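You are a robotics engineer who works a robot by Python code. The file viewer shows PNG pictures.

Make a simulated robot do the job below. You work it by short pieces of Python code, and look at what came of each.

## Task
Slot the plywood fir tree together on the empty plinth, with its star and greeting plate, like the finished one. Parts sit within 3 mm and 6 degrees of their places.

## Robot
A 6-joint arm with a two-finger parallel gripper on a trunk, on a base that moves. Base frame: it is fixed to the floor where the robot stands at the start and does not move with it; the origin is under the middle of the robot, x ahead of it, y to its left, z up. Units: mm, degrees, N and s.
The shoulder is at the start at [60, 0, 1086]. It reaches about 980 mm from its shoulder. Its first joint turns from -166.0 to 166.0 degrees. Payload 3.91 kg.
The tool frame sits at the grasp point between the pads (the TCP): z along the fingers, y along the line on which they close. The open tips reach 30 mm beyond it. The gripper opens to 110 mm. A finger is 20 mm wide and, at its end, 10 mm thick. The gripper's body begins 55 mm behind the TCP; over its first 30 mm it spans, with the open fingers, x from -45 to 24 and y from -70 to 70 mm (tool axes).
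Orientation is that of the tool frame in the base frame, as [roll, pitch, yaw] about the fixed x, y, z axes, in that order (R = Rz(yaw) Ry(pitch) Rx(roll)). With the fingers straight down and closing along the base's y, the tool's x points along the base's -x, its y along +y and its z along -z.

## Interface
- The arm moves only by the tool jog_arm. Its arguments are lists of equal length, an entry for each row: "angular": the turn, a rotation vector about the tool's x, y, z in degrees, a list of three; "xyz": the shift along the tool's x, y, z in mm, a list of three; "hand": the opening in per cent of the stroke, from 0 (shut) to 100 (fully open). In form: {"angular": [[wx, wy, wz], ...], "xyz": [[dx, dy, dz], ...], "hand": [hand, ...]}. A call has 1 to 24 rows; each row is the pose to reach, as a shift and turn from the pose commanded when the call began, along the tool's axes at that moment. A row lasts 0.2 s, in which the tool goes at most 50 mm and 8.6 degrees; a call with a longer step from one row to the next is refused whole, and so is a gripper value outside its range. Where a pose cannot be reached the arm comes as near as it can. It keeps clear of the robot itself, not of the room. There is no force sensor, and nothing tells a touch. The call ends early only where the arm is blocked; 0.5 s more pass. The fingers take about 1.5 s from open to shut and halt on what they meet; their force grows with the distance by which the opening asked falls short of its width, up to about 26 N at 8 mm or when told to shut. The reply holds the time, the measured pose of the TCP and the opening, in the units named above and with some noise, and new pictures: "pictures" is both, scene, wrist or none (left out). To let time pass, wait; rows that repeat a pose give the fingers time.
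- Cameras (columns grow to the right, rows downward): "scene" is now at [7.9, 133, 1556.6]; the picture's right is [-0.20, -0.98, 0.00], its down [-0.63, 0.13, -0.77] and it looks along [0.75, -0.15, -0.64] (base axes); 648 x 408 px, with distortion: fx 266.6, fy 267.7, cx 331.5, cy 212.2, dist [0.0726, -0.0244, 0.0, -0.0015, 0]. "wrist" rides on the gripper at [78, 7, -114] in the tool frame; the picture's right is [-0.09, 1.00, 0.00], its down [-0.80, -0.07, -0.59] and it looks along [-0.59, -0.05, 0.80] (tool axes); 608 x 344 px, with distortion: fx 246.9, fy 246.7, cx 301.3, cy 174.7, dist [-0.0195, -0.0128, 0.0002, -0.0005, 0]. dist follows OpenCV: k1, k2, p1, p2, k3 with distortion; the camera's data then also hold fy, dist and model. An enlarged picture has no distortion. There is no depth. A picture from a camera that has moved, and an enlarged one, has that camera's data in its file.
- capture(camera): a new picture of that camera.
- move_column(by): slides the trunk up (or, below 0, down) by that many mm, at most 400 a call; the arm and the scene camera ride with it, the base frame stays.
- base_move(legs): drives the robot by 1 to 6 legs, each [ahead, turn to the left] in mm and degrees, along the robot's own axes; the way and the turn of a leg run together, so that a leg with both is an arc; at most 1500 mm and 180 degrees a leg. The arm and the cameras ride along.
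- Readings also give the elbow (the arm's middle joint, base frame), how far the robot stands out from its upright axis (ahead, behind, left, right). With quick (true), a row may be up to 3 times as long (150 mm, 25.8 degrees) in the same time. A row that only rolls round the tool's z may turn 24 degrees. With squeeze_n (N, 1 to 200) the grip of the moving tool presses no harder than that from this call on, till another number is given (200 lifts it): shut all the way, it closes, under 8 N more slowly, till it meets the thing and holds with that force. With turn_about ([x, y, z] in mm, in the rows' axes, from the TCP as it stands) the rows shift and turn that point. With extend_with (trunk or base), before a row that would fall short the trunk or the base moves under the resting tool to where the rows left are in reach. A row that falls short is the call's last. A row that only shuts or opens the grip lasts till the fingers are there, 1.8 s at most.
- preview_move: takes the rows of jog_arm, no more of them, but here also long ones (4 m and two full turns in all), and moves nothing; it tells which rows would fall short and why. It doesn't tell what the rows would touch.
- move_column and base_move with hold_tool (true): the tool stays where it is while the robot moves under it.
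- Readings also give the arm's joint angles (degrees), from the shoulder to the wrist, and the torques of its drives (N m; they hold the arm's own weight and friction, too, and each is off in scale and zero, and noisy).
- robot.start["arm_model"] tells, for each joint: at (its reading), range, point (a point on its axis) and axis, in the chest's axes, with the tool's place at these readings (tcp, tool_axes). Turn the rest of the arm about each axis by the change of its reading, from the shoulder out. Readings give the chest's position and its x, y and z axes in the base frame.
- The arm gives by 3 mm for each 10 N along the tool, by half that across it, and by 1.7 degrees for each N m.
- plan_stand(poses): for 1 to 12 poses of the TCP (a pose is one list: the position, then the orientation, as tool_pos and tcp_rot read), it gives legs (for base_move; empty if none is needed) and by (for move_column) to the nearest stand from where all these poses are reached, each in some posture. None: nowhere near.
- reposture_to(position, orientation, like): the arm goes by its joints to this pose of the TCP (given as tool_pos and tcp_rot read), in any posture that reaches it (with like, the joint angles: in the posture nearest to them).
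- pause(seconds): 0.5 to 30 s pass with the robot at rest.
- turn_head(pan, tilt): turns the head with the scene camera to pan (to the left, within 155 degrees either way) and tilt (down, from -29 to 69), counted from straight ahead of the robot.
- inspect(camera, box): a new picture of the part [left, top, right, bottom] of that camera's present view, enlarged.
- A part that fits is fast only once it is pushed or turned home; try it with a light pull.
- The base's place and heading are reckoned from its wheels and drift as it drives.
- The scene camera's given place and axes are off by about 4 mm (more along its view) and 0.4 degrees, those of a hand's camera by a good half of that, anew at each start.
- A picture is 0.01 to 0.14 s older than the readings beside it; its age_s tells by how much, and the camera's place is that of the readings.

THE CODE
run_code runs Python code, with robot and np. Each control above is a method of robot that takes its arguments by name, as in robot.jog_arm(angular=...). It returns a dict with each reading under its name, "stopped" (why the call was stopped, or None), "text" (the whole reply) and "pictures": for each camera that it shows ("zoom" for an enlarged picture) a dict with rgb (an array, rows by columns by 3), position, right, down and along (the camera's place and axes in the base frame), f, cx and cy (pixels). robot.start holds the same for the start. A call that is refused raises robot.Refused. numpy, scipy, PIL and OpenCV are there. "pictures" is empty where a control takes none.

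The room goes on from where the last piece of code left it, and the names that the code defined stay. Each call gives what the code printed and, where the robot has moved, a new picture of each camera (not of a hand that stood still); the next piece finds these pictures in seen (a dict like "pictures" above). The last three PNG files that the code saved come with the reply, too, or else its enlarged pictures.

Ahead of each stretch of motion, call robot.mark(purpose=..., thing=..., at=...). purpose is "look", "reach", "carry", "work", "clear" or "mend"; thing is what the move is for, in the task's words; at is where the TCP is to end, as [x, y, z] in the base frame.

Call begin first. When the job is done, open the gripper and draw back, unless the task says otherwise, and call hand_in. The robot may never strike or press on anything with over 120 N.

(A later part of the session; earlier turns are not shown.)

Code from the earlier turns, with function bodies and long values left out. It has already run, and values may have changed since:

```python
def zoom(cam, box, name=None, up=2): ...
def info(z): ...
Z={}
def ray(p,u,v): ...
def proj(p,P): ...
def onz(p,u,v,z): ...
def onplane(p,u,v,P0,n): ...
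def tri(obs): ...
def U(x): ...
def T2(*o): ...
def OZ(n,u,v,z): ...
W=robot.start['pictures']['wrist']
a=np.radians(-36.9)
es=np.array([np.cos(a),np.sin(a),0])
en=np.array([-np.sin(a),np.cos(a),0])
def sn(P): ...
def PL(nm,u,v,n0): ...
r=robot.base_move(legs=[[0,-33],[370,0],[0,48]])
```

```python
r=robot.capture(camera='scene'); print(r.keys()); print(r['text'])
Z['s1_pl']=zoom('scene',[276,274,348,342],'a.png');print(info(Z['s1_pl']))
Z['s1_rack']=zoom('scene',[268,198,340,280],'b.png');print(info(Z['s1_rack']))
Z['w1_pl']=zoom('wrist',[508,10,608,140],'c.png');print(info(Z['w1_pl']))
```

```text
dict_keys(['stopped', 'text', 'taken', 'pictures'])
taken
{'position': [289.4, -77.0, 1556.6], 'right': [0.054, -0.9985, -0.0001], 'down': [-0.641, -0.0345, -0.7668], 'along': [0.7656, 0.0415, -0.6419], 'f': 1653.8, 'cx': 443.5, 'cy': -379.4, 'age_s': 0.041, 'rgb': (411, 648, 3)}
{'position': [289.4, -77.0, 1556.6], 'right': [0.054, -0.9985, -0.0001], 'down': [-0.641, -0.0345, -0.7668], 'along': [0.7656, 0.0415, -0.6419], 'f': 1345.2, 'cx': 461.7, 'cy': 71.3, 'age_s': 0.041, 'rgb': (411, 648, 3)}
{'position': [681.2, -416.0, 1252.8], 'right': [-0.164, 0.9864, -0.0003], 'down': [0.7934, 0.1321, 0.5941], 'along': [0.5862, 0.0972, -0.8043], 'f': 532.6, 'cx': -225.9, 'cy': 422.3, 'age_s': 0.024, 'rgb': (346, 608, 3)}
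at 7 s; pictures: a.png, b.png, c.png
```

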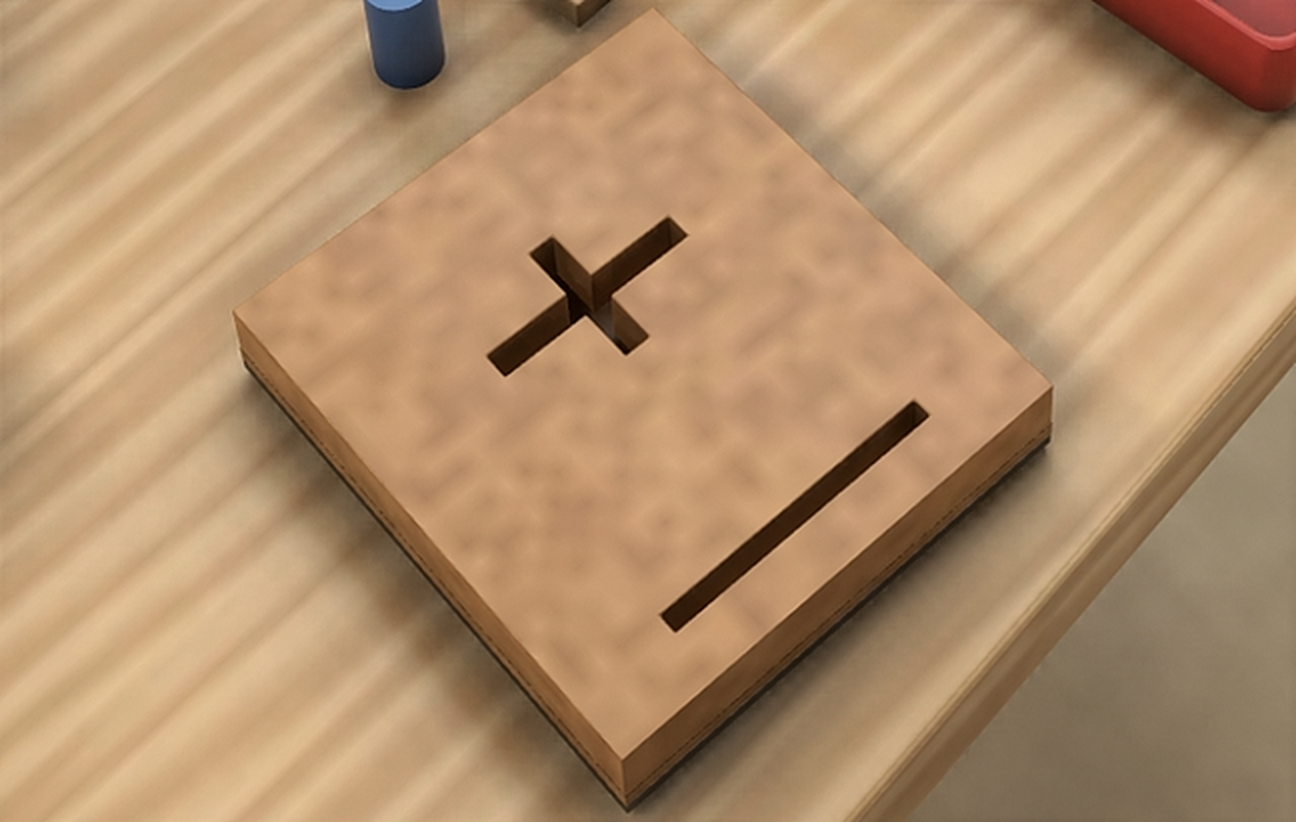

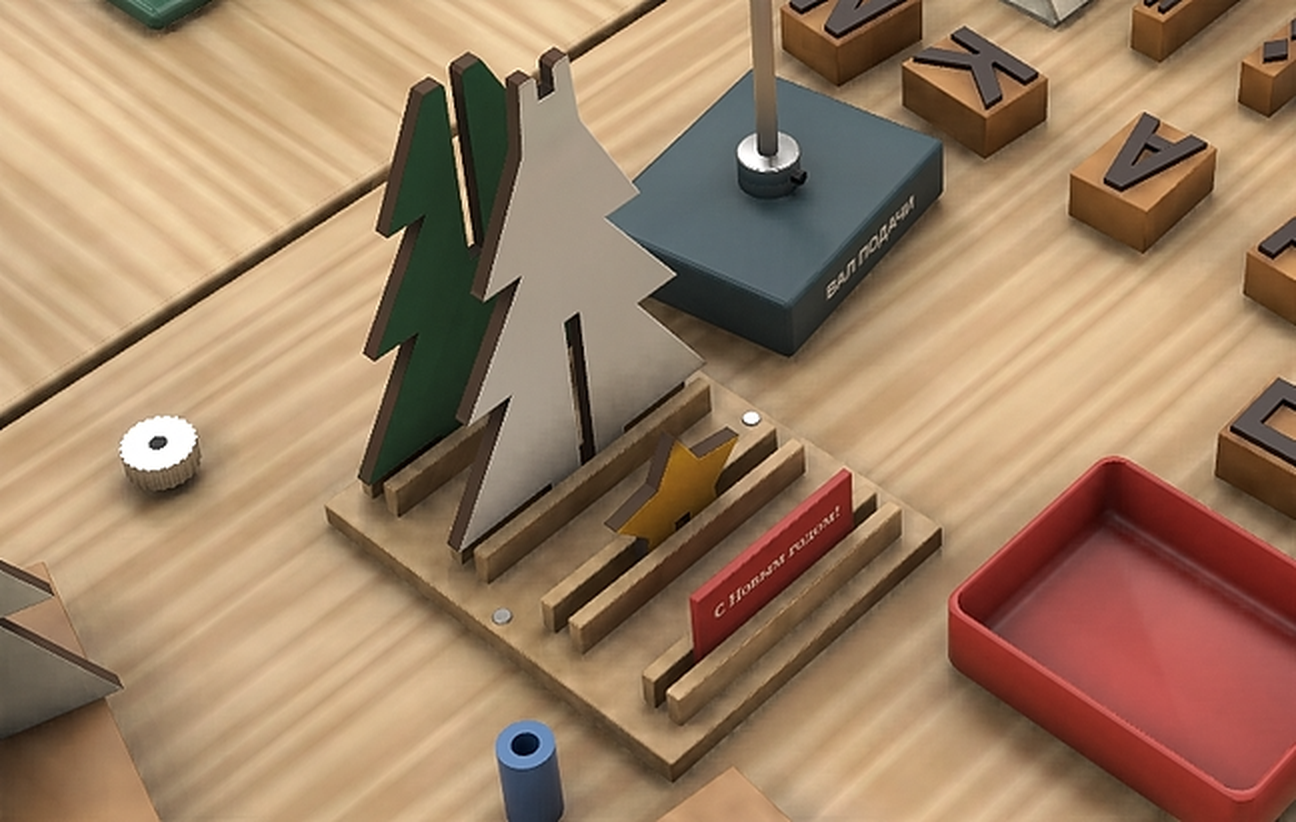

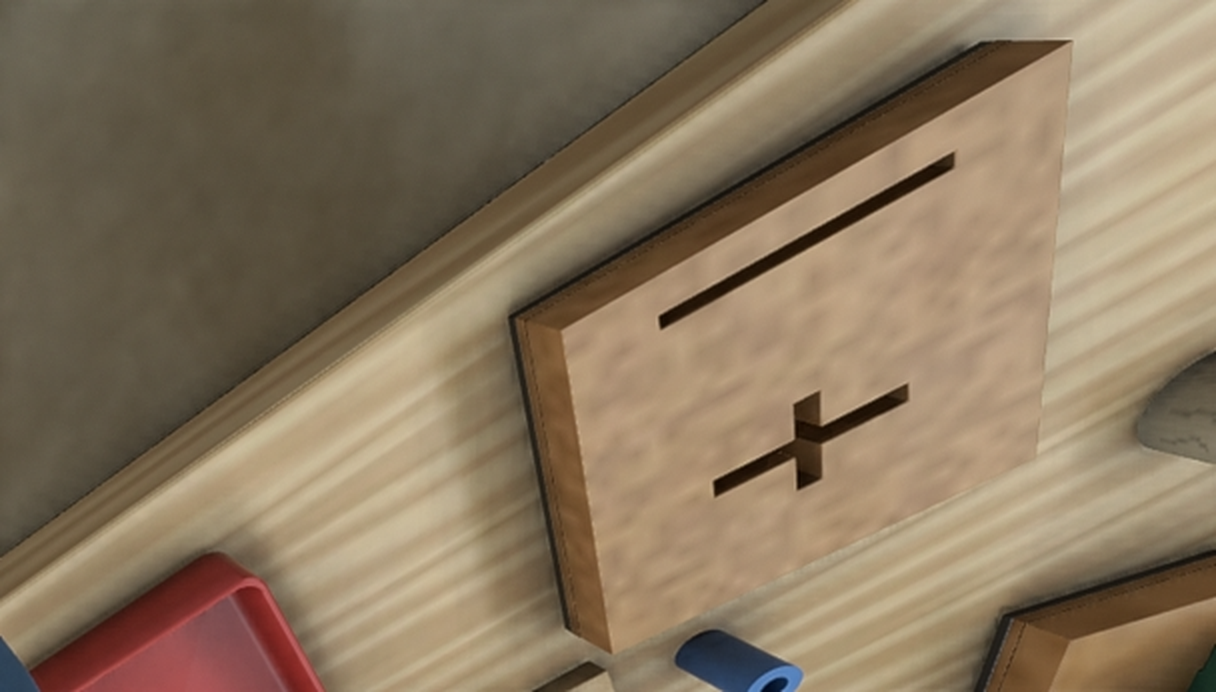

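```python
Z['w1_rack']=zoom('wrist',[465,130,608,272],'a.png');print(info(Z['w1_rack']))
Z['w1_rack2']=zoom('wrist',[475,135,560,200],'b.png');print(info(Z['w1_rack2']))
Z['s1_fin']=zoom('scene',[190,225,270,325],'c.png');print(info(Z['s1_fin']))
```

```text
{'position': [681.2, -416.0, 1252.8], 'right': [-0.164, 0.9864, -0.0003], 'down': [0.7934, 0.1321, 0.5941], 'along': [0.5862, 0.0972, -0.8043], 'f': 544.3, 'cx': -244.3, 'cy': 107.7, 'age_s': 0.024, 'rgb': (346, 608, 3)}
{'position': [681.2, -416.0, 1252.8], 'right': [-0.164, 0.9864, -0.0003], 'down': [0.7934, 0.1321, 0.5941], 'along': [0.5862, 0.0972, -0.8043], 'f': 1253.8, 'cx': -831.3, 'cy': 211.2, 'age_s': 0.024, 'rgb': (346, 608, 3)}
{'position': [289.4, -77.0, 1556.6], 'right': [0.054, -0.9985, -0.0001], 'down': [-0.641, -0.0345, -0.7668], 'along': [0.7656, 0.0415, -0.6419], 'f': 1116.1, 'cx': 740.8, 'cy': -52.5, 'age_s': 0.041, 'rgb': (411, 648, 3)}
at 7 s; pictures: a.png, b.png, c.png
```

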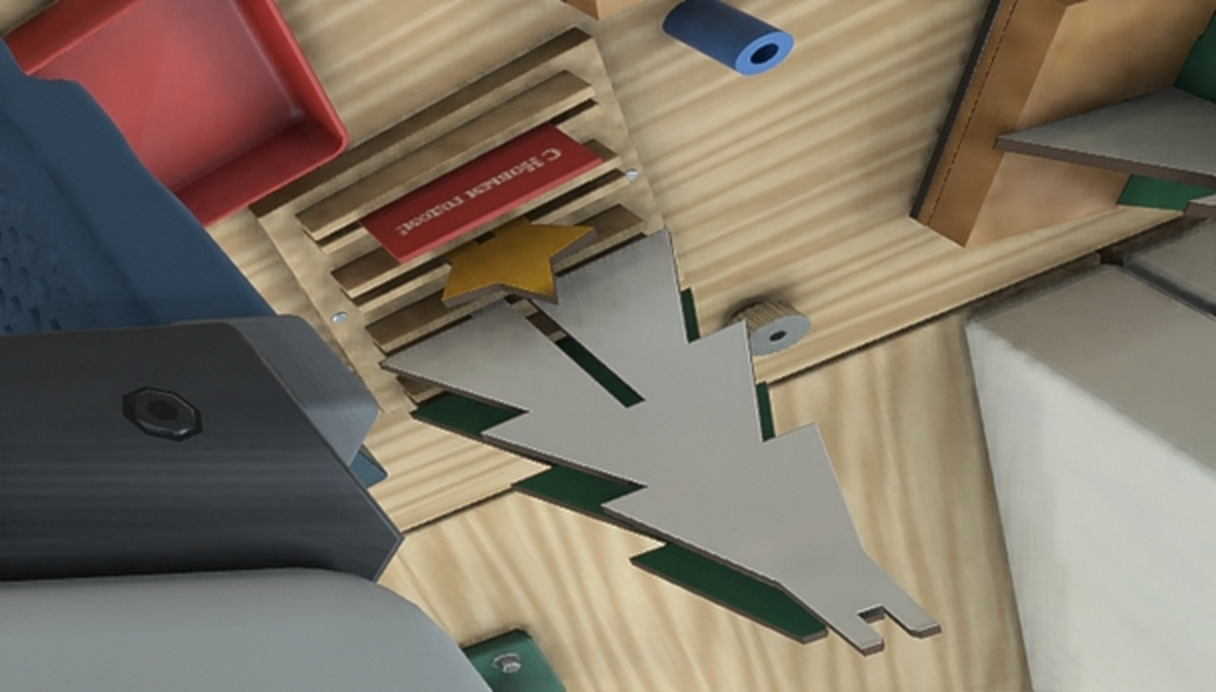

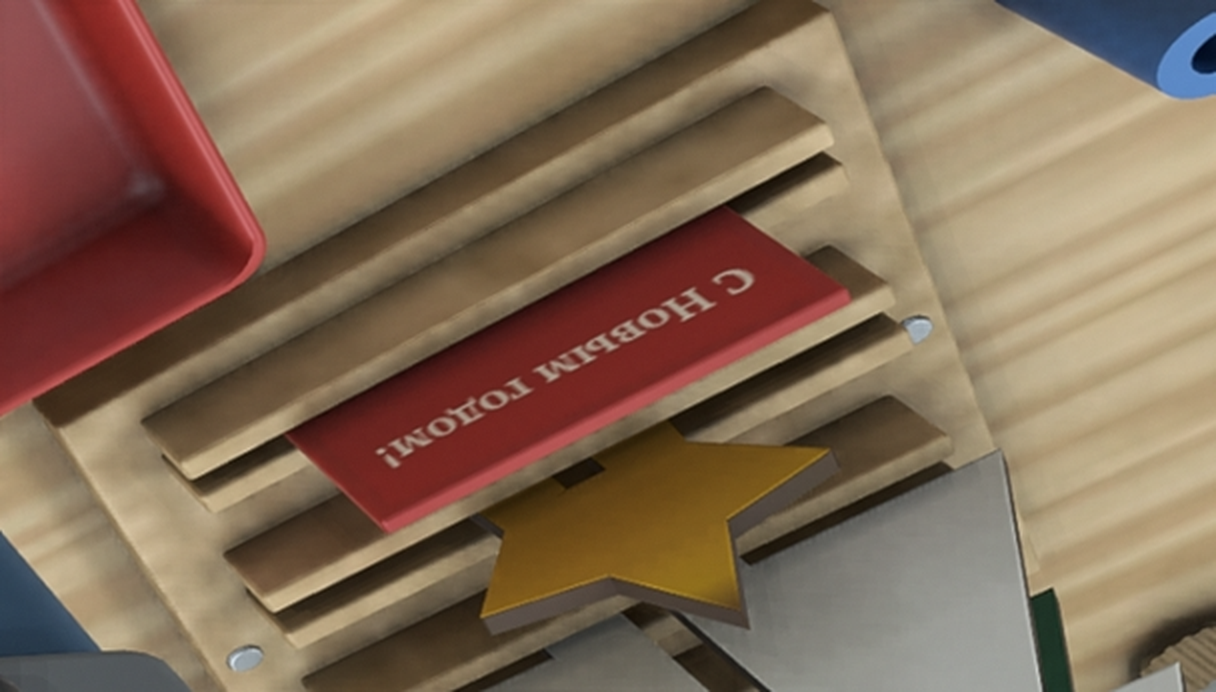

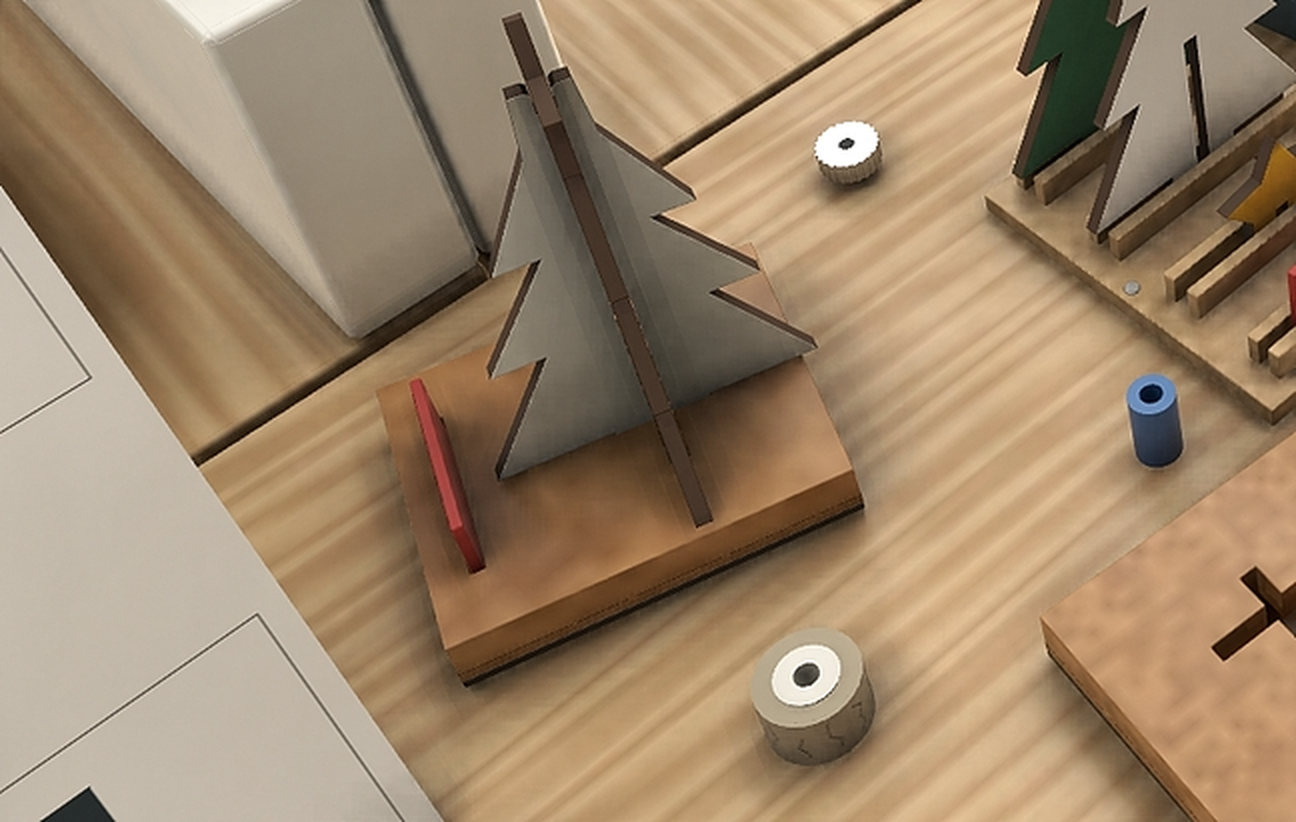

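```python
from scipy.optimize import least_squares
from scipy.spatial.transform import Rotation as Rot
np.set_printoptions(precision=2,suppress=True,linewidth=160)
OBS={}
def ob(name,*o):
    OBS.setdefault(name,[]).extend(o)
# plinth top (a: -s/+n corner, b: +s/+n, c: +s/-n, d: -s/-n)
ob('pa',('s0_pl',235,438),('w0_a',204,341),('s1_pl',233,311),('w1_pl',1037,456),('s1_fin',1041,618))
ob('pb',('s0_pl',548,127),('s1_pl',653,7),('w1_pl',613,653))
ob('pc',('s0_pl',1072,345),('s1_pl',1054,386),('w1_pl',562,330))
ob('pd',('s0_pl',783,690),('s1_pl',622,758),('w1_pl',1072,41))
ob('L0',('s0_pl',510,423),('s1_pl',486,355),('w1_pl',909,400))
ob('L1',('s0_pl',641,285),('s1_pl',668,215),('w1_pl',715,497))
ob('L2',('s0_pl',667,296),('s1_pl',689,235),('w1_pl',713,481))
ob('L3',('s0_pl',535,436),('s1_pl',505,377),('w1_pl',909,383))
ob('S0',('s0_pl',515,337),('s1_pl',529,253),('w1_pl',821,479))
ob('S1',('s0_pl',529,321),('s1_pl',553,235),('w1_pl',797,491))
ob('S2',('s0_pl',664,379),('s1_pl',649,336),('w1_pl',794,403))
ob('S3',('s0_pl',650,397),('s1_pl',626,355),('w1_pl',820,390))
ob('P0',('s0_pl',772,582),('s1_pl',659,615),('w1_pl',955,166))
ob('P1',('s0_pl',943,379),('s1_pl',915,400),('w1_pl',660,329))
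ob('P2',('s0_pl',964,386),('s1_pl',930,415),('w1_pl',659,315))
ob('P3',('s0_pl',793,591),('s1_pl',675,633),('w1_pl',955,151))
ob('beige',('w0_a',472,270),('s0_b',760,133),('s1_fin',805,675))
ob('black',('w0_b',909,221),('s0_b',630,649))
ob('gear',('w0_a',305,681),('s0_fin',741,280),('s1_rack',158,442),('w1_rack',779,336))
ob('blue',('s0_pl',283,141),('s1_rack',524,743),('w1_rack',764,53))
ob('screw1',('s0_rack',528,744),('s1_rack',502,616),('w1_rack2',918,327))
ob('screw2',('s1_rack',751,418),('w1_rack2',245,658))
ob('f1',('w0_a',875,250),('s0_fin',547,739),('s1_fin',447,650))
ob('f2',('w0_a',383,436),('s0_fin',899,528),('s1_fin',853,469),('w1_rack',964,246))
ob('fw',('w0_a',398,531),('s0_fin',808,440),('s1_fin',816,350))
ob('plL',('s0_rack',756,661),('s1_rack',698,596),('w1_rack2',849,292))
ob('plR',('s0_rack',860,541),('s1_rack',853,475),('w1_rack2',384,528))
ob('stT',('s0_rack',683,530),('s1_rack',676,440),('w1_rack2',742,611))
ob('stR',('s0_rack',727,531),('s1_rack',739,435),('w1_rack2',480,618))
ob('stL',('s0_rack',643,628),('s1_rack',616,532),('w1_rack2',830,448))
ob('wBL',('s0_rack',474,686),('s1_rack',459,551),('w1_rack',668,229))
ob('wBR',('s0_rack',653,492),('s1_rack',706,366),('w1_rack',380,364))
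ob('w2L',('s0_rack',478,535),('s1_rack',469,426),('w1_rack',744,321))
ob('w2R',('s0_rack',630,384),('s1_rack',678,274),('w1_rack',481,433))
ob('w3L',('s0_rack',489,390),('s1_rack',483,301),('w1_rack',815,423))
ob('w3R',('s0_rack',602,285),('s1_rack',639,191),('w1_rack',603,505))
ob('wsL',('s0_rack',549,427),('s1_rack',565,322),('w1_rack',645,400))
ob('wsR',('s0_rack',559,417),('s1_rack',580,312),('w1_rack',626,408))
ob('wTL',('s0_rack',511,147),('s1_rack',519,84),('w1_rack',939,624))
ob('wTR',('s0_rack',545,116),('s1_rack',567,54),('w1_rack',863,650))
ob('g3L',('s0_rack',364,353),('s1_rack',389,238))
ob('g2L',('s0_rack',357,498),('s1_rack',376,361),('w1_rack',766,383))
ob('gBL',('s0_rack',355,647),('s1_rack',373,485),('w1_rack2',1052,590))
ob('gTL',('s0_rack',386,193),('s1_rack',424,94))
ob('gTR',('s0_rack',428,158),('s1_rack',479,60),('w1_rack',804,638))
ob('g3R',('s0_rack',478,251),('w1_rack',630,560))
CAL=dict(s=np.zeros(6),w=np.zeros(6),b=np.zeros(3))
def camR(p):
    R=np.array([p['right'],p['down'],p['along']],float).T
    u,_,vt=np.linalg.svd(R); return u@vt
def corr(p,kind,stand0=False,cal=None,extra=None):
    cal=cal or CAL
    R=camR(p); t=np.array(p['position'],float); c=cal[kind]
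    t=t+R@c[3:]; R=R@Rot.from_rotvec(np.radians(c[:3])).as_matrix()
    if stand0:
        B=Rot.from_euler('z',cal['b'][2],degrees=True).as_matrix(); c0=np.array([750,0,0.])
        t=B@(t-c0)+c0+np.array([*cal['b'][:2],0]); R=B@R
    q=dict(p); q.update(position=t,right=R[:,0],down=R[:,1],along=R[:,2]); return q
def C(n,cal=None): return corr(Z[n],n[0],n[1:3]=='0_',cal)
FLAT=[['pa','pb','pc','pd','L0','L1','L2','L3','S0','S1','S2','S3','P0','P1','P2','P3','f1','f2'],['wBL','wBR'],['w2L','w2R'],['w3L','w3R'],['plL','plR']]
PT={}
def bundle(verbose=True):
    global CAL
    names=list(OBS)
    X0=np.array([tri([(C(n),U(u),U(v)) for n,u,v in OBS[k]])[0] for k in names])
    used=sorted({o[0] for k in names for o in OBS[k]})
    def unpack(x): return dict(s=x[:6],w=x[6:12],b=x[12:15]),dict(zip(names,x[15:].reshape(-1,3)))
    def res(x):
        cal,P=unpack(x); cams={n:C(n,cal) for n in used}; r=[]
        for k in names:
            for n,u,v in OBS[k]: r+=list((proj(cams[n],P[k])[0]-[U(u),U(v)])/0.6)
        for g in FLAT:
            z=np.array([P[k][2] for k in g]); r+=list((z-z.mean())/0.1)
        r+=list(x[:3]/0.3)+list(x[3:6]/np.array([3,3,4]))+list(x[6:9]/0.18)+list(x[9:12]/np.array([1.6,1.6,2.2]))+list(x[12:15]/np.array([15,15,1.5]))
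        return np.array(r)
    s=least_squares(res,np.r_[CAL['s'],CAL['w'],CAL['b'],X0.ravel()],loss='soft_l1',f_scale=1.5)
    CAL,P=unpack(s.x); PT.update(P)
    cov=np.linalg.inv(s.jac.T@s.jac); sd=np.sqrt(np.diag(cov))
    print(CAL,'\nsd',sd[:15],'rms',np.sqrt(np.mean(s.fun**2)))
    if verbose:
        for i,k in enumerate(names):
            print(k,P[k],sn(P[k]),'sd',sd[15+3*i:18+3*i],[round(float(np.linalg.norm(proj(C(n),P[k])[0]-[U(u),U(v)])),1) for n,u,v in OBS[k]])
bundle()
```

```text
{'s': array([ 0.02, -0.09, -0.01, -2.04,  0.57,  3.04]), 'w': array([ 0.13, -0.01, -0.05, -0.52, -0.  , -0.96]), 'b': array([-4.82,  4.86, -0.43])} 
sd [0.06 0.14 0.12 2.77 1.73 3.72 0.07 0.12 0.13 1.6  1.45 2.18 3.   1.5  0.04] rms 12.245904633944068
pa [703.72  97.96 884.24] [503.93 500.86 884.24] sd [2.29 3.93 3.91] [0.5, 0.7, 0.3, 0.2, 0.4]
pb [793.12  11.87 884.27] [627.12 485.7  884.27] sd [2.53 3.38 3.91] [0.5, 0.3, 0.9]
pc [695.2  -88.85 884.26] [609.29 346.36 884.26] sd [2.06 2.66 3.91] [0.5, 0.3, 0.4]
pd [606.76  -2.41 884.27] [486.67 362.39 884.27] sd [2.03 3.18 3.91] [0.0, 0.2, 0.2]
L0 [695.67  38.74 884.32] [533.06 448.68 884.32] sd [2.19 3.5  3.91] [0.4, 0.4, 0.6]
L1 [734.15   1.68 884.29] [586.08 442.14 884.29] sd [2.27 3.27 3.91] [0.2, 0.3, 0.3]
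L2 [729.28  -3.53 884.28] [585.31 435.05 884.28] sd [2.25 3.23 3.91] [0.2, 0.3, 0.2]
L3 [690.77  33.89 884.28] [532.05 441.86 884.28] sd [2.17 3.47 3.91] [0.1, 0.3, 0.3]
S0 [722.64  32.7  884.28] [558.25 460.03 884.28] sd [2.26 3.48 3.91] [0.5, 0.4, 0.1]
S1 [727.58  28.19 884.25] [564.91 459.4  884.25] sd [2.28 3.45 3.91] [0.9, 0.7, 0.2]
S2 [702.64   2.7  884.27] [560.27 424.04 884.27] sd [2.17 3.26 3.91] [0.2, 0.0, 0.3]
S3 [697.57   7.18 884.3 ] [553.52 424.58 884.3 ] sd [2.16 3.29 3.91] [0.6, 0.3, 0.3]
P0 [637.24  -6.84 884.27] [513.7  377.14 884.27] sd [2.04 3.16 3.91] [0.3, 0.4, 0.2]
P1 [690.1  -58.01 884.26] [586.69 367.96 884.26] sd [2.07 2.85 3.91] [0.6, 0.4, 0.3]
P2 [686.63 -61.66 884.29] [586.11 362.96 884.29] sd [2.06 2.83 3.91] [0.5, 0.1, 0.2]
P3 [633.78 -10.57 884.26] [513.17 372.08 884.26] sd [2.03 3.14 3.91] [0.3, 0.5, 0.6]
beige [678.3  170.89 884.49] [439.82 543.92 884.49] sd [2.36 4.45 3.96] [0.5, 0.8, 0.4]
black [499.69 216.84 884.95] [269.4  473.43 884.95] sd [2.51 4.72 3.95] [0.9, 0.9]
gear [926.8  227.93 873.98] [604.29 738.74 873.98] sd [3.53 5.06 4.05] [0.8, 0.2, 0.1, 0.4]
blue [793.1   74.9  890.77] [589.26 536.09 890.77] sd [2.59 3.81 3.88] [0.3, 0.5, 0.8]
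screw1 [859.02  95.92 869.61] [629.35 592.48 869.61] sd [2.96 4.03 4.04] [0.6, 0.7, 0.7]
screw2 [954.26  23.83 868.78] [748.8  592.02 868.78] sd [3.5  3.64 4.06] [0.4, 0.2]
f1 [680.93 293.26 884.32] [368.45 643.36 884.32] sd [2.55 5.4  3.91] [1.5, 0.9, 0.4]
f2 [759.59 177.21 884.23] [501.03 597.78 884.23] sd [2.62 4.56 3.91] [2.9, 1.1, 0.5, 130.2]
fw [810.54 205.23 885.76] [524.95 650.78 885.76] sd [2.92 4.8  3.99] [0.4, 0.3, 0.6]
plL [836.12  26.21 909.36] [652.89 522.99 909.36] sd [2.73 3.5  3.73] [0.4, 2.2, 0.2]
plR [893.08 -17.44 909.32] [724.66 522.28 909.32] sd [3.04 3.26 3.73] [1.9, 1.8, 1.2]
stT [891.27  39.56 922.97] [688.98 566.77 922.97] sd [3.05 3.64 3.65] [1.6, 0.5, 0.8]
stR [914.42  22.35 902.15] [717.83 566.91 902.15] sd [3.19 3.55 3.79] [0.7, 0.2, 0.2]
stL [868.94  56.76 902.14] [660.8  567.11 902.14] sd [2.95 3.75 3.8 ] [0.4, 0.7, 0.2]
wBL [873.06 110.68 885.28] [631.72 612.71 885.28] sd [3.05 4.14 3.93] [0.8, 0.3, 0.7]
wBR [964.92  40.26 885.3 ] [747.46 611.55 885.3 ] sd [3.59 3.73 3.93] [1.0, 1.8, 0.4]
w2L [882.19 103.85 935.34] [643.12 612.73 935.34] sd [3.06 4.07 3.57] [0.4, 0.5, 0.1]
w2R [956.47  46.31 935.34] [737.07 611.32 935.34] sd [3.47 3.74 3.57] [0.4, 0.3, 0.1]
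w3L [892.48  95.93 980.57] [656.1  612.58 980.57] sd [3.08 4.01 3.26] [0.4, 0.6, 0.2]
w3R [945.88  54.6  980.59] [723.63 611.59 980.59] sd [3.38 3.77 3.26] [0.5, 0.8, 0.2]
wsL [916.49  77.02 949.22] [686.66 611.87 949.22] sd [3.23 3.91 3.48] [0.2, 0.2, 0.0]
wsR [921.7   73.11 949.07] [693.17 611.87 949.07] sd [3.26 3.88 3.48] [0.1, 0.1, 0.2]
wTL [ 911.5    81.38 1051.43] [ 680.05  612.36 1051.43] sd [3.14 3.89 2.83] [0.2, 0.8, 0.5]
wTR [ 927.22   69.4  1051.69] [ 699.81  612.22 1051.69] sd [3.22 3.82 2.82] [0.2, 0.2, 0.0]
g3L [917.75 130.95 982.52] [655.29 655.75 982.52] sd [3.59 4.28 3.45] [0.4, 0.4]
g2L [909.28 139.09 935.85] [643.63 657.17 935.85] sd [3.27 4.35 3.58] [0.4, 0.7, 0.7]
gBL [900.51 145.51 885.73] [632.76 657.04 885.73] sd [3.24 4.42 3.94] [0.9, 0.6, 0.7]
gTL [ 937.78  118.35 1025.47] [ 678.87  657.7  1025.47] sd [3.68 4.19 3.17] [0.0, 0.0]
gTR [ 955.74  104.05 1025.73] [ 701.82  657.05 1025.73] sd [3.45 4.1  2.99] [0.3, 0.4, 0.1]
g3R [973.98  90.46 980.78] [724.56 657.14 980.78] sd [3.61 4.06 3.28] [0.1, 0.2]
at 7 s; pictures: none, as the robot has not moved
```

```python
OBS['f2']=OBS['f2'][:3]
bundle(False)
print(PT['plL'],PT['plR'],PT['pa'])
def RPY(r): return Rot.from_euler('xyz',r,degrees=True).as_matrix()
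def Rdown(xdir):
    a=np.radians(xdir); x=np.array([np.cos(a),np.sin(a),0]); z=np.array([0,0,-1.]); return np.stack([x,np.cross(z,x),z],1)
# tool <- camera transform (nominal), from the start
w0=robot.start['pictures']['wrist']
Rt0=Rdown(180); pt0=np.array([379.7,-300.9,1139.0])
print(Rt0.T@(np.array(w0['position'])-pt0), '\n', np.round(Rt0.T@camR(w0),4).tolist())
w1=Z['w1_pl']; Rt1=Rdown(194.5)
print(np.round(Rt1.T@camR(w1),4).tolist())
CMD=dict(p=np.array([757.9,-403.7,1139.0]),R=Rdown(194.5),h=100.)
LOG=[]
def path(way,v=40,w=7.0,minrows=2):
    # way: list of (p,R,hand); smooth blended path with ease in and out
    P=[CMD['p']]+[np.array(x[0],float) for x in way]
    Rs=[CMD['R']]+[x[1] for x in way]; H=[CMD['h']]+[x[2] for x in way]
    L=[max(np.linalg.norm(P[i+1]-P[i])/v, np.degrees(Rot.from_matrix(Rs[i].T@Rs[i+1]).magnitude())/w,1e-3) for i in range(len(way))]
    cum=np.r_[0,np.cumsum(L)]; T=cum[-1]
    n=max(minrows,int(np.ceil(T+min(2,T)))); ta=min((n-T),n/2) if n>T else 0.01
    vm=T/(n-ta)
    def s_(t):
        if t<ta: return vm*t*t/(2*ta)
        if t>n-ta: return T-vm*(n-t)**2/(2*ta)
        return vm*(t-ta/2)
    rows=[]
    for k in range(1,n+1):
        s=min(s_(k),T); i=min(np.searchsorted(cum,s,side='right')-1,len(L)-1); f=(s-cum[i])/L[i]
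        R=Rs[i]@Rot.from_rotvec(f*Rot.from_matrix(Rs[i].T@Rs[i+1]).as_rotvec()).as_matrix()
        rows.append((P[i]+f*(P[i+1]-P[i]),R,H[i]+f*(H[i+1]-H[i])))
    return rows
def enc(rows):
    R0=CMD['R']
    return dict(angular=[np.degrees(Rot.from_matrix(R0.T@R).as_rotvec()).round(4).tolist() for p,R,h in rows],
                xyz=[(R0.T@(p-CMD['p'])).round(3).tolist() for p,R,h in rows], hand=[float(np.clip(h,0,100)) for p,R,h in rows])
def run(rows,**kw):
    global LAST
    for i in range(0,len(rows),24):
        ch=rows[i:i+24]
        r=robot.jog_arm(**enc(ch),**kw)
        CMD.update(p=np.array(ch[-1][0]),R=ch[-1][1],h=ch[-1][2])
        LAST=r
        if r['stopped']: print('STOPPED',r['stopped'],r['text']); break
    w=robot.capture(camera='wrist')['pictures']['wrist']
    LOG.append((dict(CMD),r,{k:v for k,v in w.items() if k!='rgb'}))
    dR=np.degrees(Rot.from_matrix(CMD['R'].T@RPY(r['tcp_rot'])).as_rotvec())
    print('t',r['time'],'cmd',CMD['p'],'read-cmd (tool axes)',CMD['R'].T@(np.array(r['tool_pos'])-CMD['p']),dR,'grip',r['grip_width'])
    print('  cam in cmd frame',CMD['R'].T@(np.array(w['position'])-CMD['p']),np.degrees(Rot.from_matrix(CMD['R'].T@camR(w)@RTC.T).as_rotvec()))
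    print('  q',r['joint angles'],'tau',r['joint torques'],'chest',r['chest position'])
    return r
RTC=Rt0.T@camR(w0)
rack_dir=np.degrees(np.arctan2(*(PT['wBL']-PT['wBR'])[1::-1])); print('rack dir',rack_dir)
plc=(PT['plL']+PT['plR'])/2+2*en
hov=np.array([plc[0],plc[1],985.])
mid=np.array([hov[0],hov[1],1075.])-en*60
rows=path([(mid,Rdown(rack_dir),30),(hov,Rdown(rack_dir),24)])
print(len(rows),hov)
print(robot.preview_move(**enc(rows))['text'])
```

```text
{'s': array([ 0.03, -0.06, -0.1 , -2.24,  0.78,  3.3 ]), 'w': array([ 0.14, -0.07, -0.08, -0.56,  0.04, -1.05]), 'b': array([-4.77,  4.68, -0.41])} 
sd [0.06 0.14 0.12 2.84 1.74 3.81 0.07 0.12 0.13 1.61 1.45 2.21 3.06 1.54 0.04] rms 0.6810400201943207
[836.18  25.65 909.01] [893.16 -17.95 908.98] [703.67  97.18 884.  ]
[  78.4    6.4 -113.9] 
 [[-0.0879, -0.8008, -0.5925], [0.9961, -0.0711, -0.0518], [-0.0007, -0.5947, 0.8039]]
[[-0.0882, -0.8012, -0.5918], [0.9961, -0.0708, -0.0527], [0.0003, -0.5942, 0.8043]]
rack dir 142.5890404943303
15 [865.87   5.45 985.  ]
every row is in reach
at 7 s; pictures: scene, wrist
```

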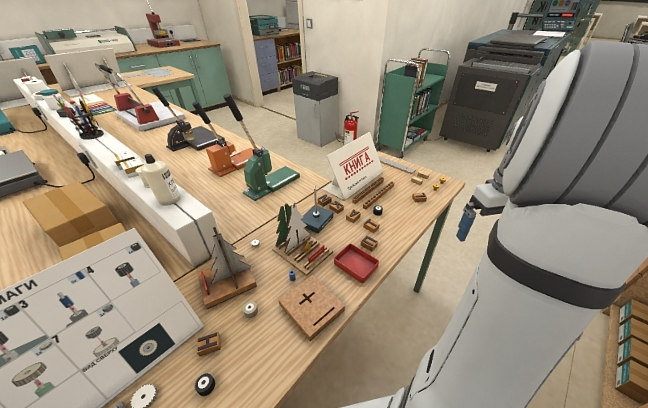

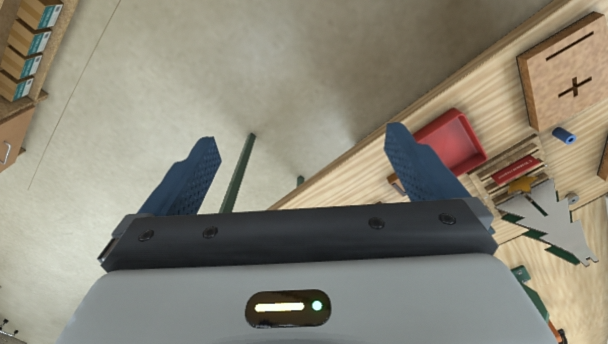

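```python
robot.mark(purpose='reach',thing='greeting plate',at=[866,5,921])
r=run(rows)
Z['w2_a']=zoom('wrist',[200,20,420,145],'a.png');print(info(Z['w2_a']))
Z['w2_b']=zoom('wrist',[190,100,410,225],'b.png');print(info(Z['w2_b']))
Z['s2_rack']=zoom('scene',[268,198,340,280],'c.png');print(info(Z['s2_rack']))
```

```text
t 11.1 cmd [865.87   5.45 985.  ] read-cmd (tool axes) [-1.26  1.03 -0.9 ] [0.3  0.   0.09] grip 27.1
  cam in cmd frame [  76.77    8.57 -114.5 ] [ 0.27  0.02 -0.05]
  q [-7.4, 30.1, 0.0, 102.3, -0.2, 47.8, 59.4] tau [0.76, -20.4, 0.06, -6.34, -0.09, 0.07, 0.06] chest [316.2, -206.7, 1087.3]
{'position': [810.1, 58.9, 1099.5], 'right': [0.6743, 0.7384, -0.0041], 'down': [0.5953, -0.5403, 0.5947], 'along': [0.437, -0.4035, -0.8039], 'f': 666.2, 'cx': 279.3, 'cy': 425.7, 'age_s': 0.025, 'rgb': (346, 608, 3)}
{'position': [810.1, 58.9, 1099.5], 'right': [0.6743, 0.7384, -0.0041], 'down': [0.5953, -0.5403, 0.5947], 'along': [0.437, -0.4035, -0.8039], 'f': 677.5, 'cx': 307.3, 'cy': 206.5, 'age_s': 0.025, 'rgb': (346, 608, 3)}
{'position': [289.8, -76.6, 1556.6], 'right': [0.0541, -0.9985, 0.0001], 'down': [-0.6412, -0.0348, -0.7666], 'along': [0.7655, 0.0414, -0.6421], 'f': 1345.2, 'cx': 461.7, 'cy': 71.3, 'age_s': 0.041, 'rgb': (411, 648, 3)}
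at 11 s; pictures: scene, wrist, a.png, b.png, c.png
```

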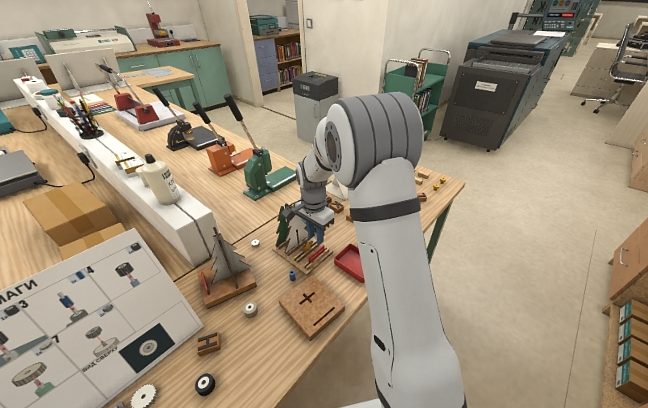

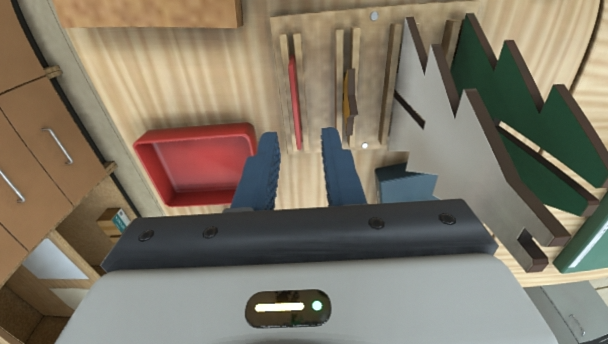

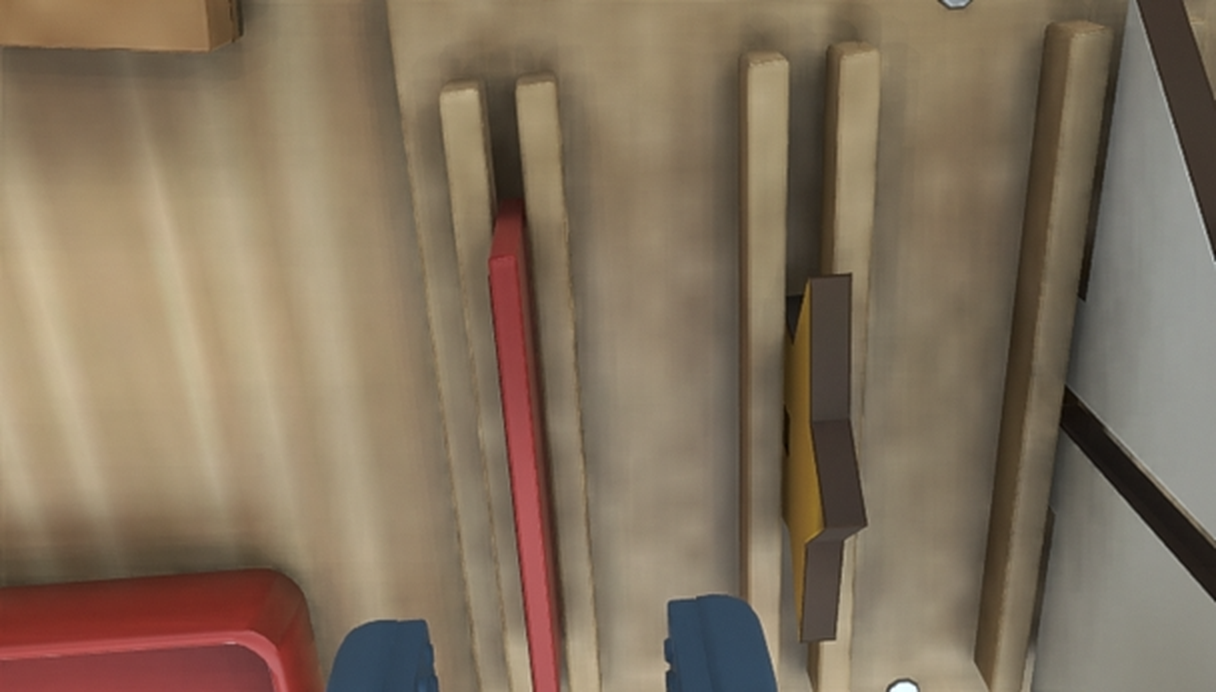

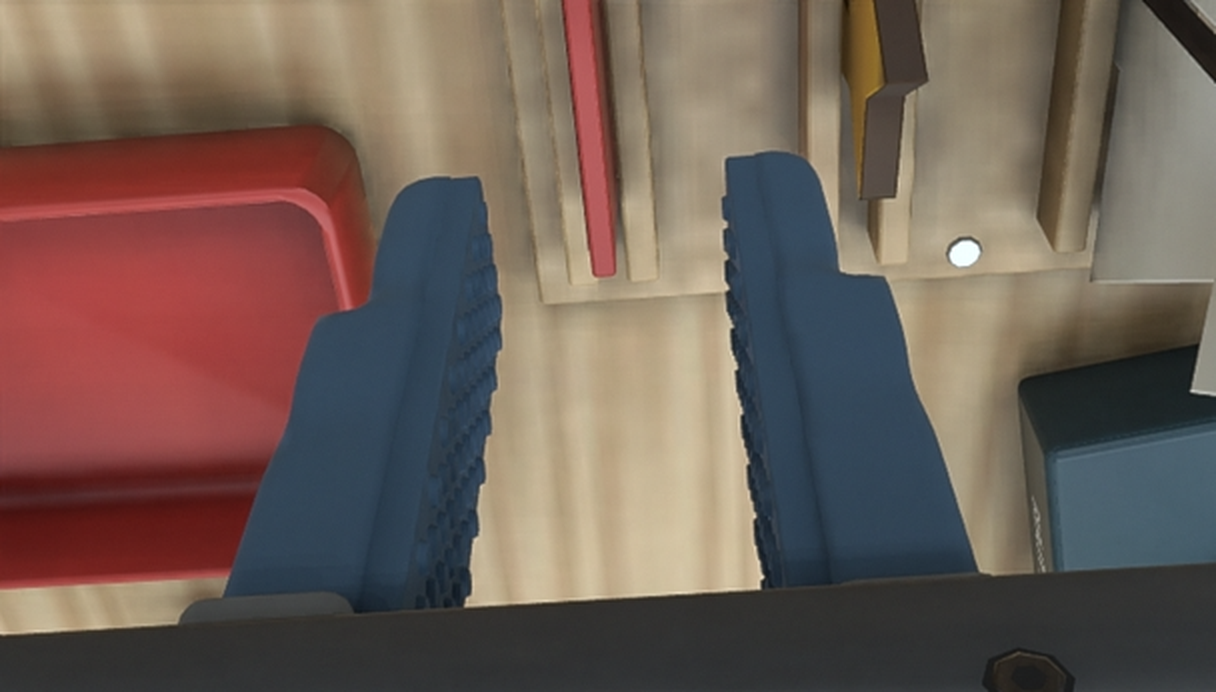

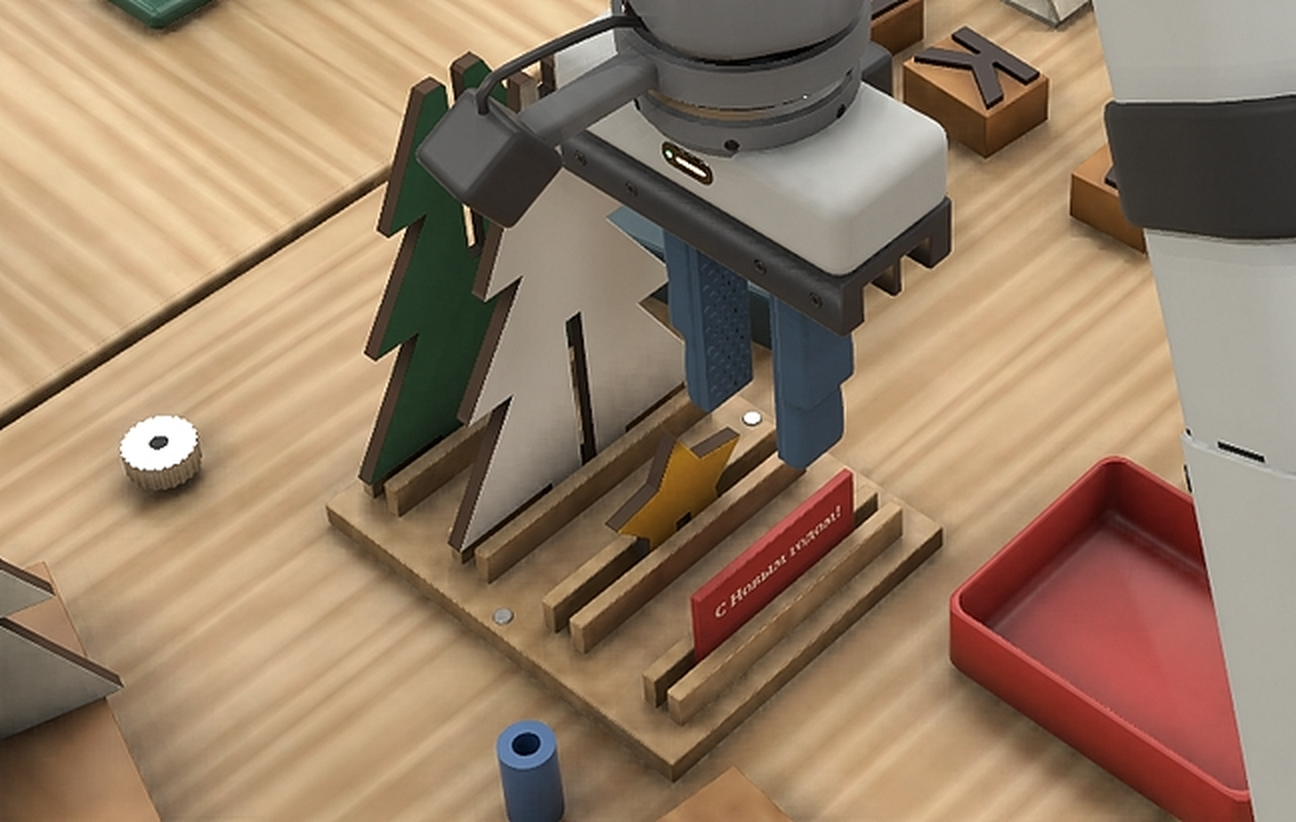

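```python
Z['w2_c']=zoom('wrist',[360,0,608,141],'a.png');print(info(Z['w2_c']))
Z['w2_d']=zoom('wrist',[380,130,608,280],'b.png');print(info(Z['w2_d']))
Z['w2_e']=zoom('wrist',[270,50,380,160],'c.png');print(info(Z['w2_e']))
```

```text
{'position': [810.1, 58.9, 1099.5], 'right': [0.6743, 0.7384, -0.0041], 'down': [0.5953, -0.5403, 0.5947], 'along': [0.437, -0.4035, -0.8039], 'f': 474.7, 'cx': -112.9, 'cy': 410.5, 'age_s': 0.025, 'rgb': (346, 608, 3)}
{'position': [810.1, 58.9, 1099.5], 'right': [0.6743, 0.7384, -0.0041], 'down': [0.5953, -0.5403, 0.5947], 'along': [0.437, -0.4035, -0.8039], 'f': 513.7, 'cx': -133.5, 'cy': 101.7, 'age_s': 0.025, 'rgb': (346, 608, 3)}
{'position': [810.1, 58.9, 1099.5], 'right': [0.6743, 0.7384, -0.0041], 'down': [0.5953, -0.5403, 0.5947], 'along': [0.437, -0.4035, -0.8039], 'f': 766.7, 'cx': 229.3, 'cy': 391.3, 'age_s': 0.025, 'rgb': (346, 608, 3)}
at 11 s; pictures: a.png, b.png, c.png
```

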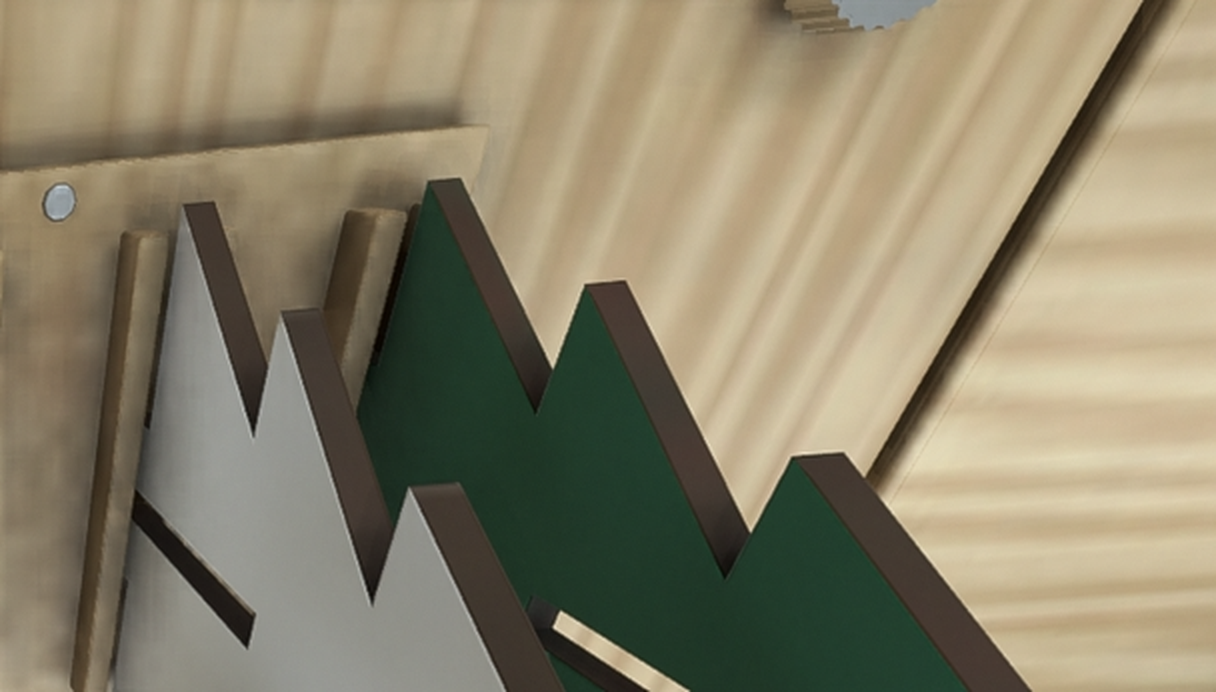

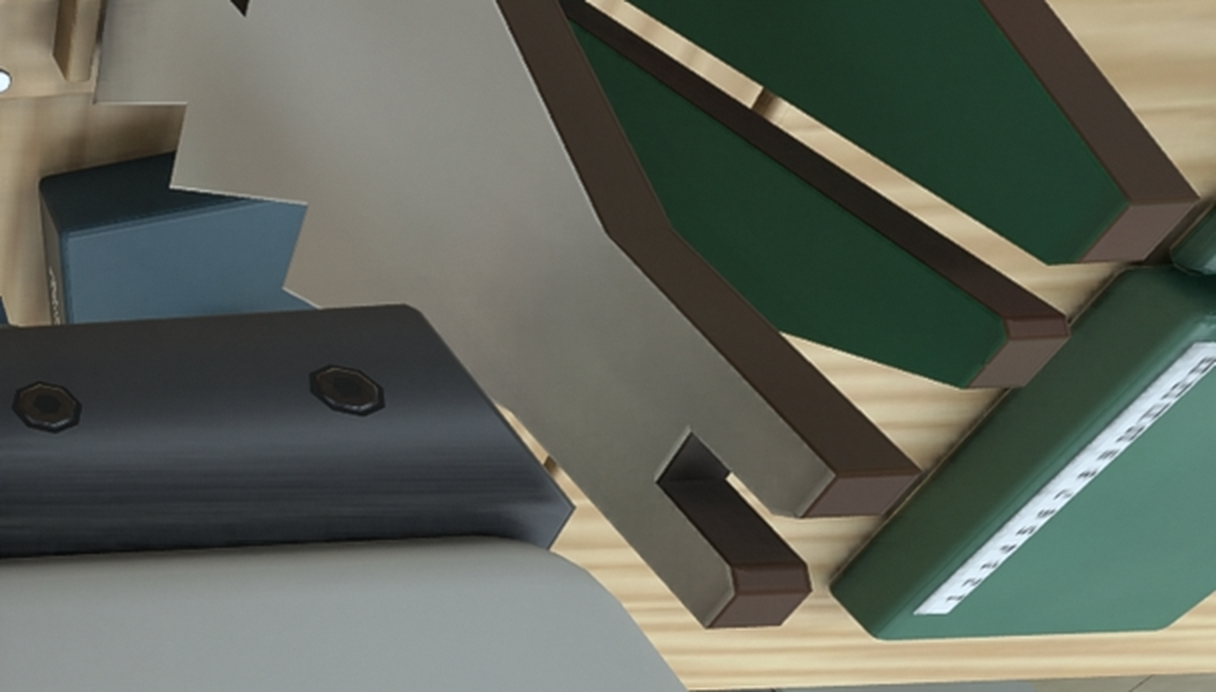

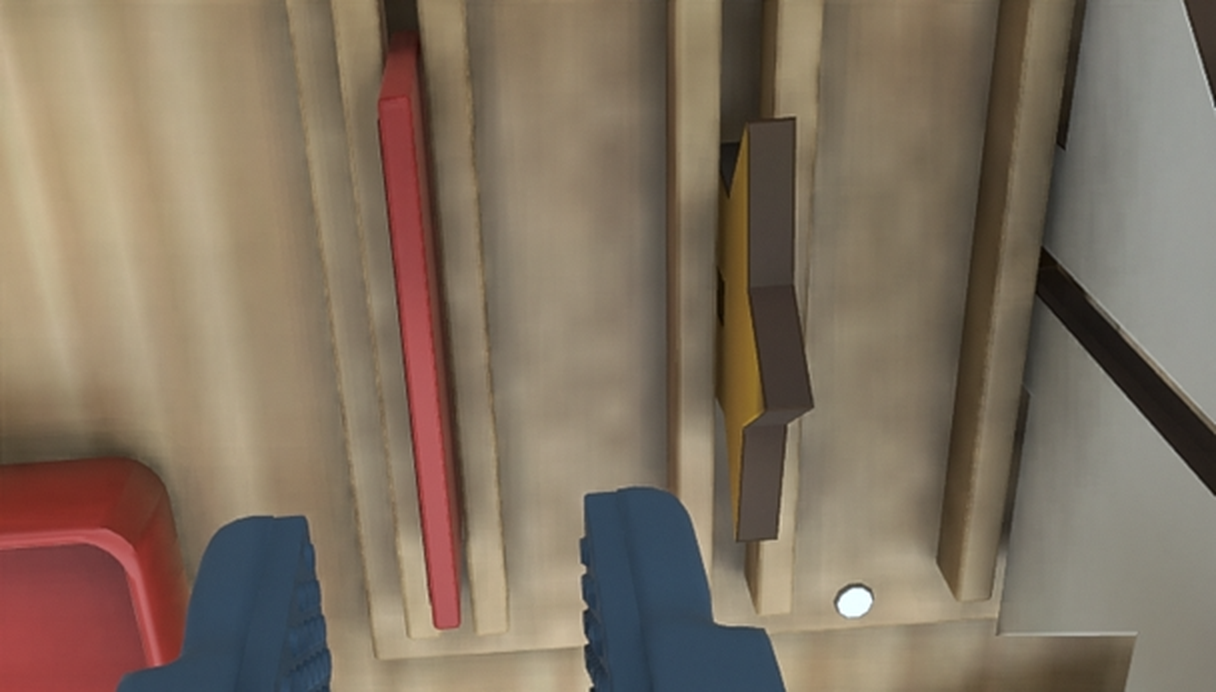

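```python
Z['w2_f']=zoom('wrist',[100,130,330,260],'a.png');print(info(Z['w2_f']))
Z['s2_g']=zoom('scene',[285,205,335,250],'b.png');print(info(Z['s2_g']))
```

```text
{'position': [810.1, 58.9, 1099.5], 'right': [0.6743, 0.7384, -0.0041], 'down': [0.5953, -0.5403, 0.5947], 'along': [0.437, -0.4035, -0.8039], 'f': 639.1, 'cx': 533.4, 'cy': 118.7, 'age_s': 0.025, 'rgb': (346, 608, 3)}
{'position': [289.8, -76.6, 1556.6], 'right': [0.0541, -0.9985, 0.0001], 'down': [-0.6412, -0.0348, -0.7666], 'along': [0.7655, 0.0414, -0.6421], 'f': 2446.6, 'cx': 520.4, 'cy': 65.5, 'age_s': 0.041, 'rgb': (411, 648, 3)}
at 11 s; pictures: a.png, b.png
```

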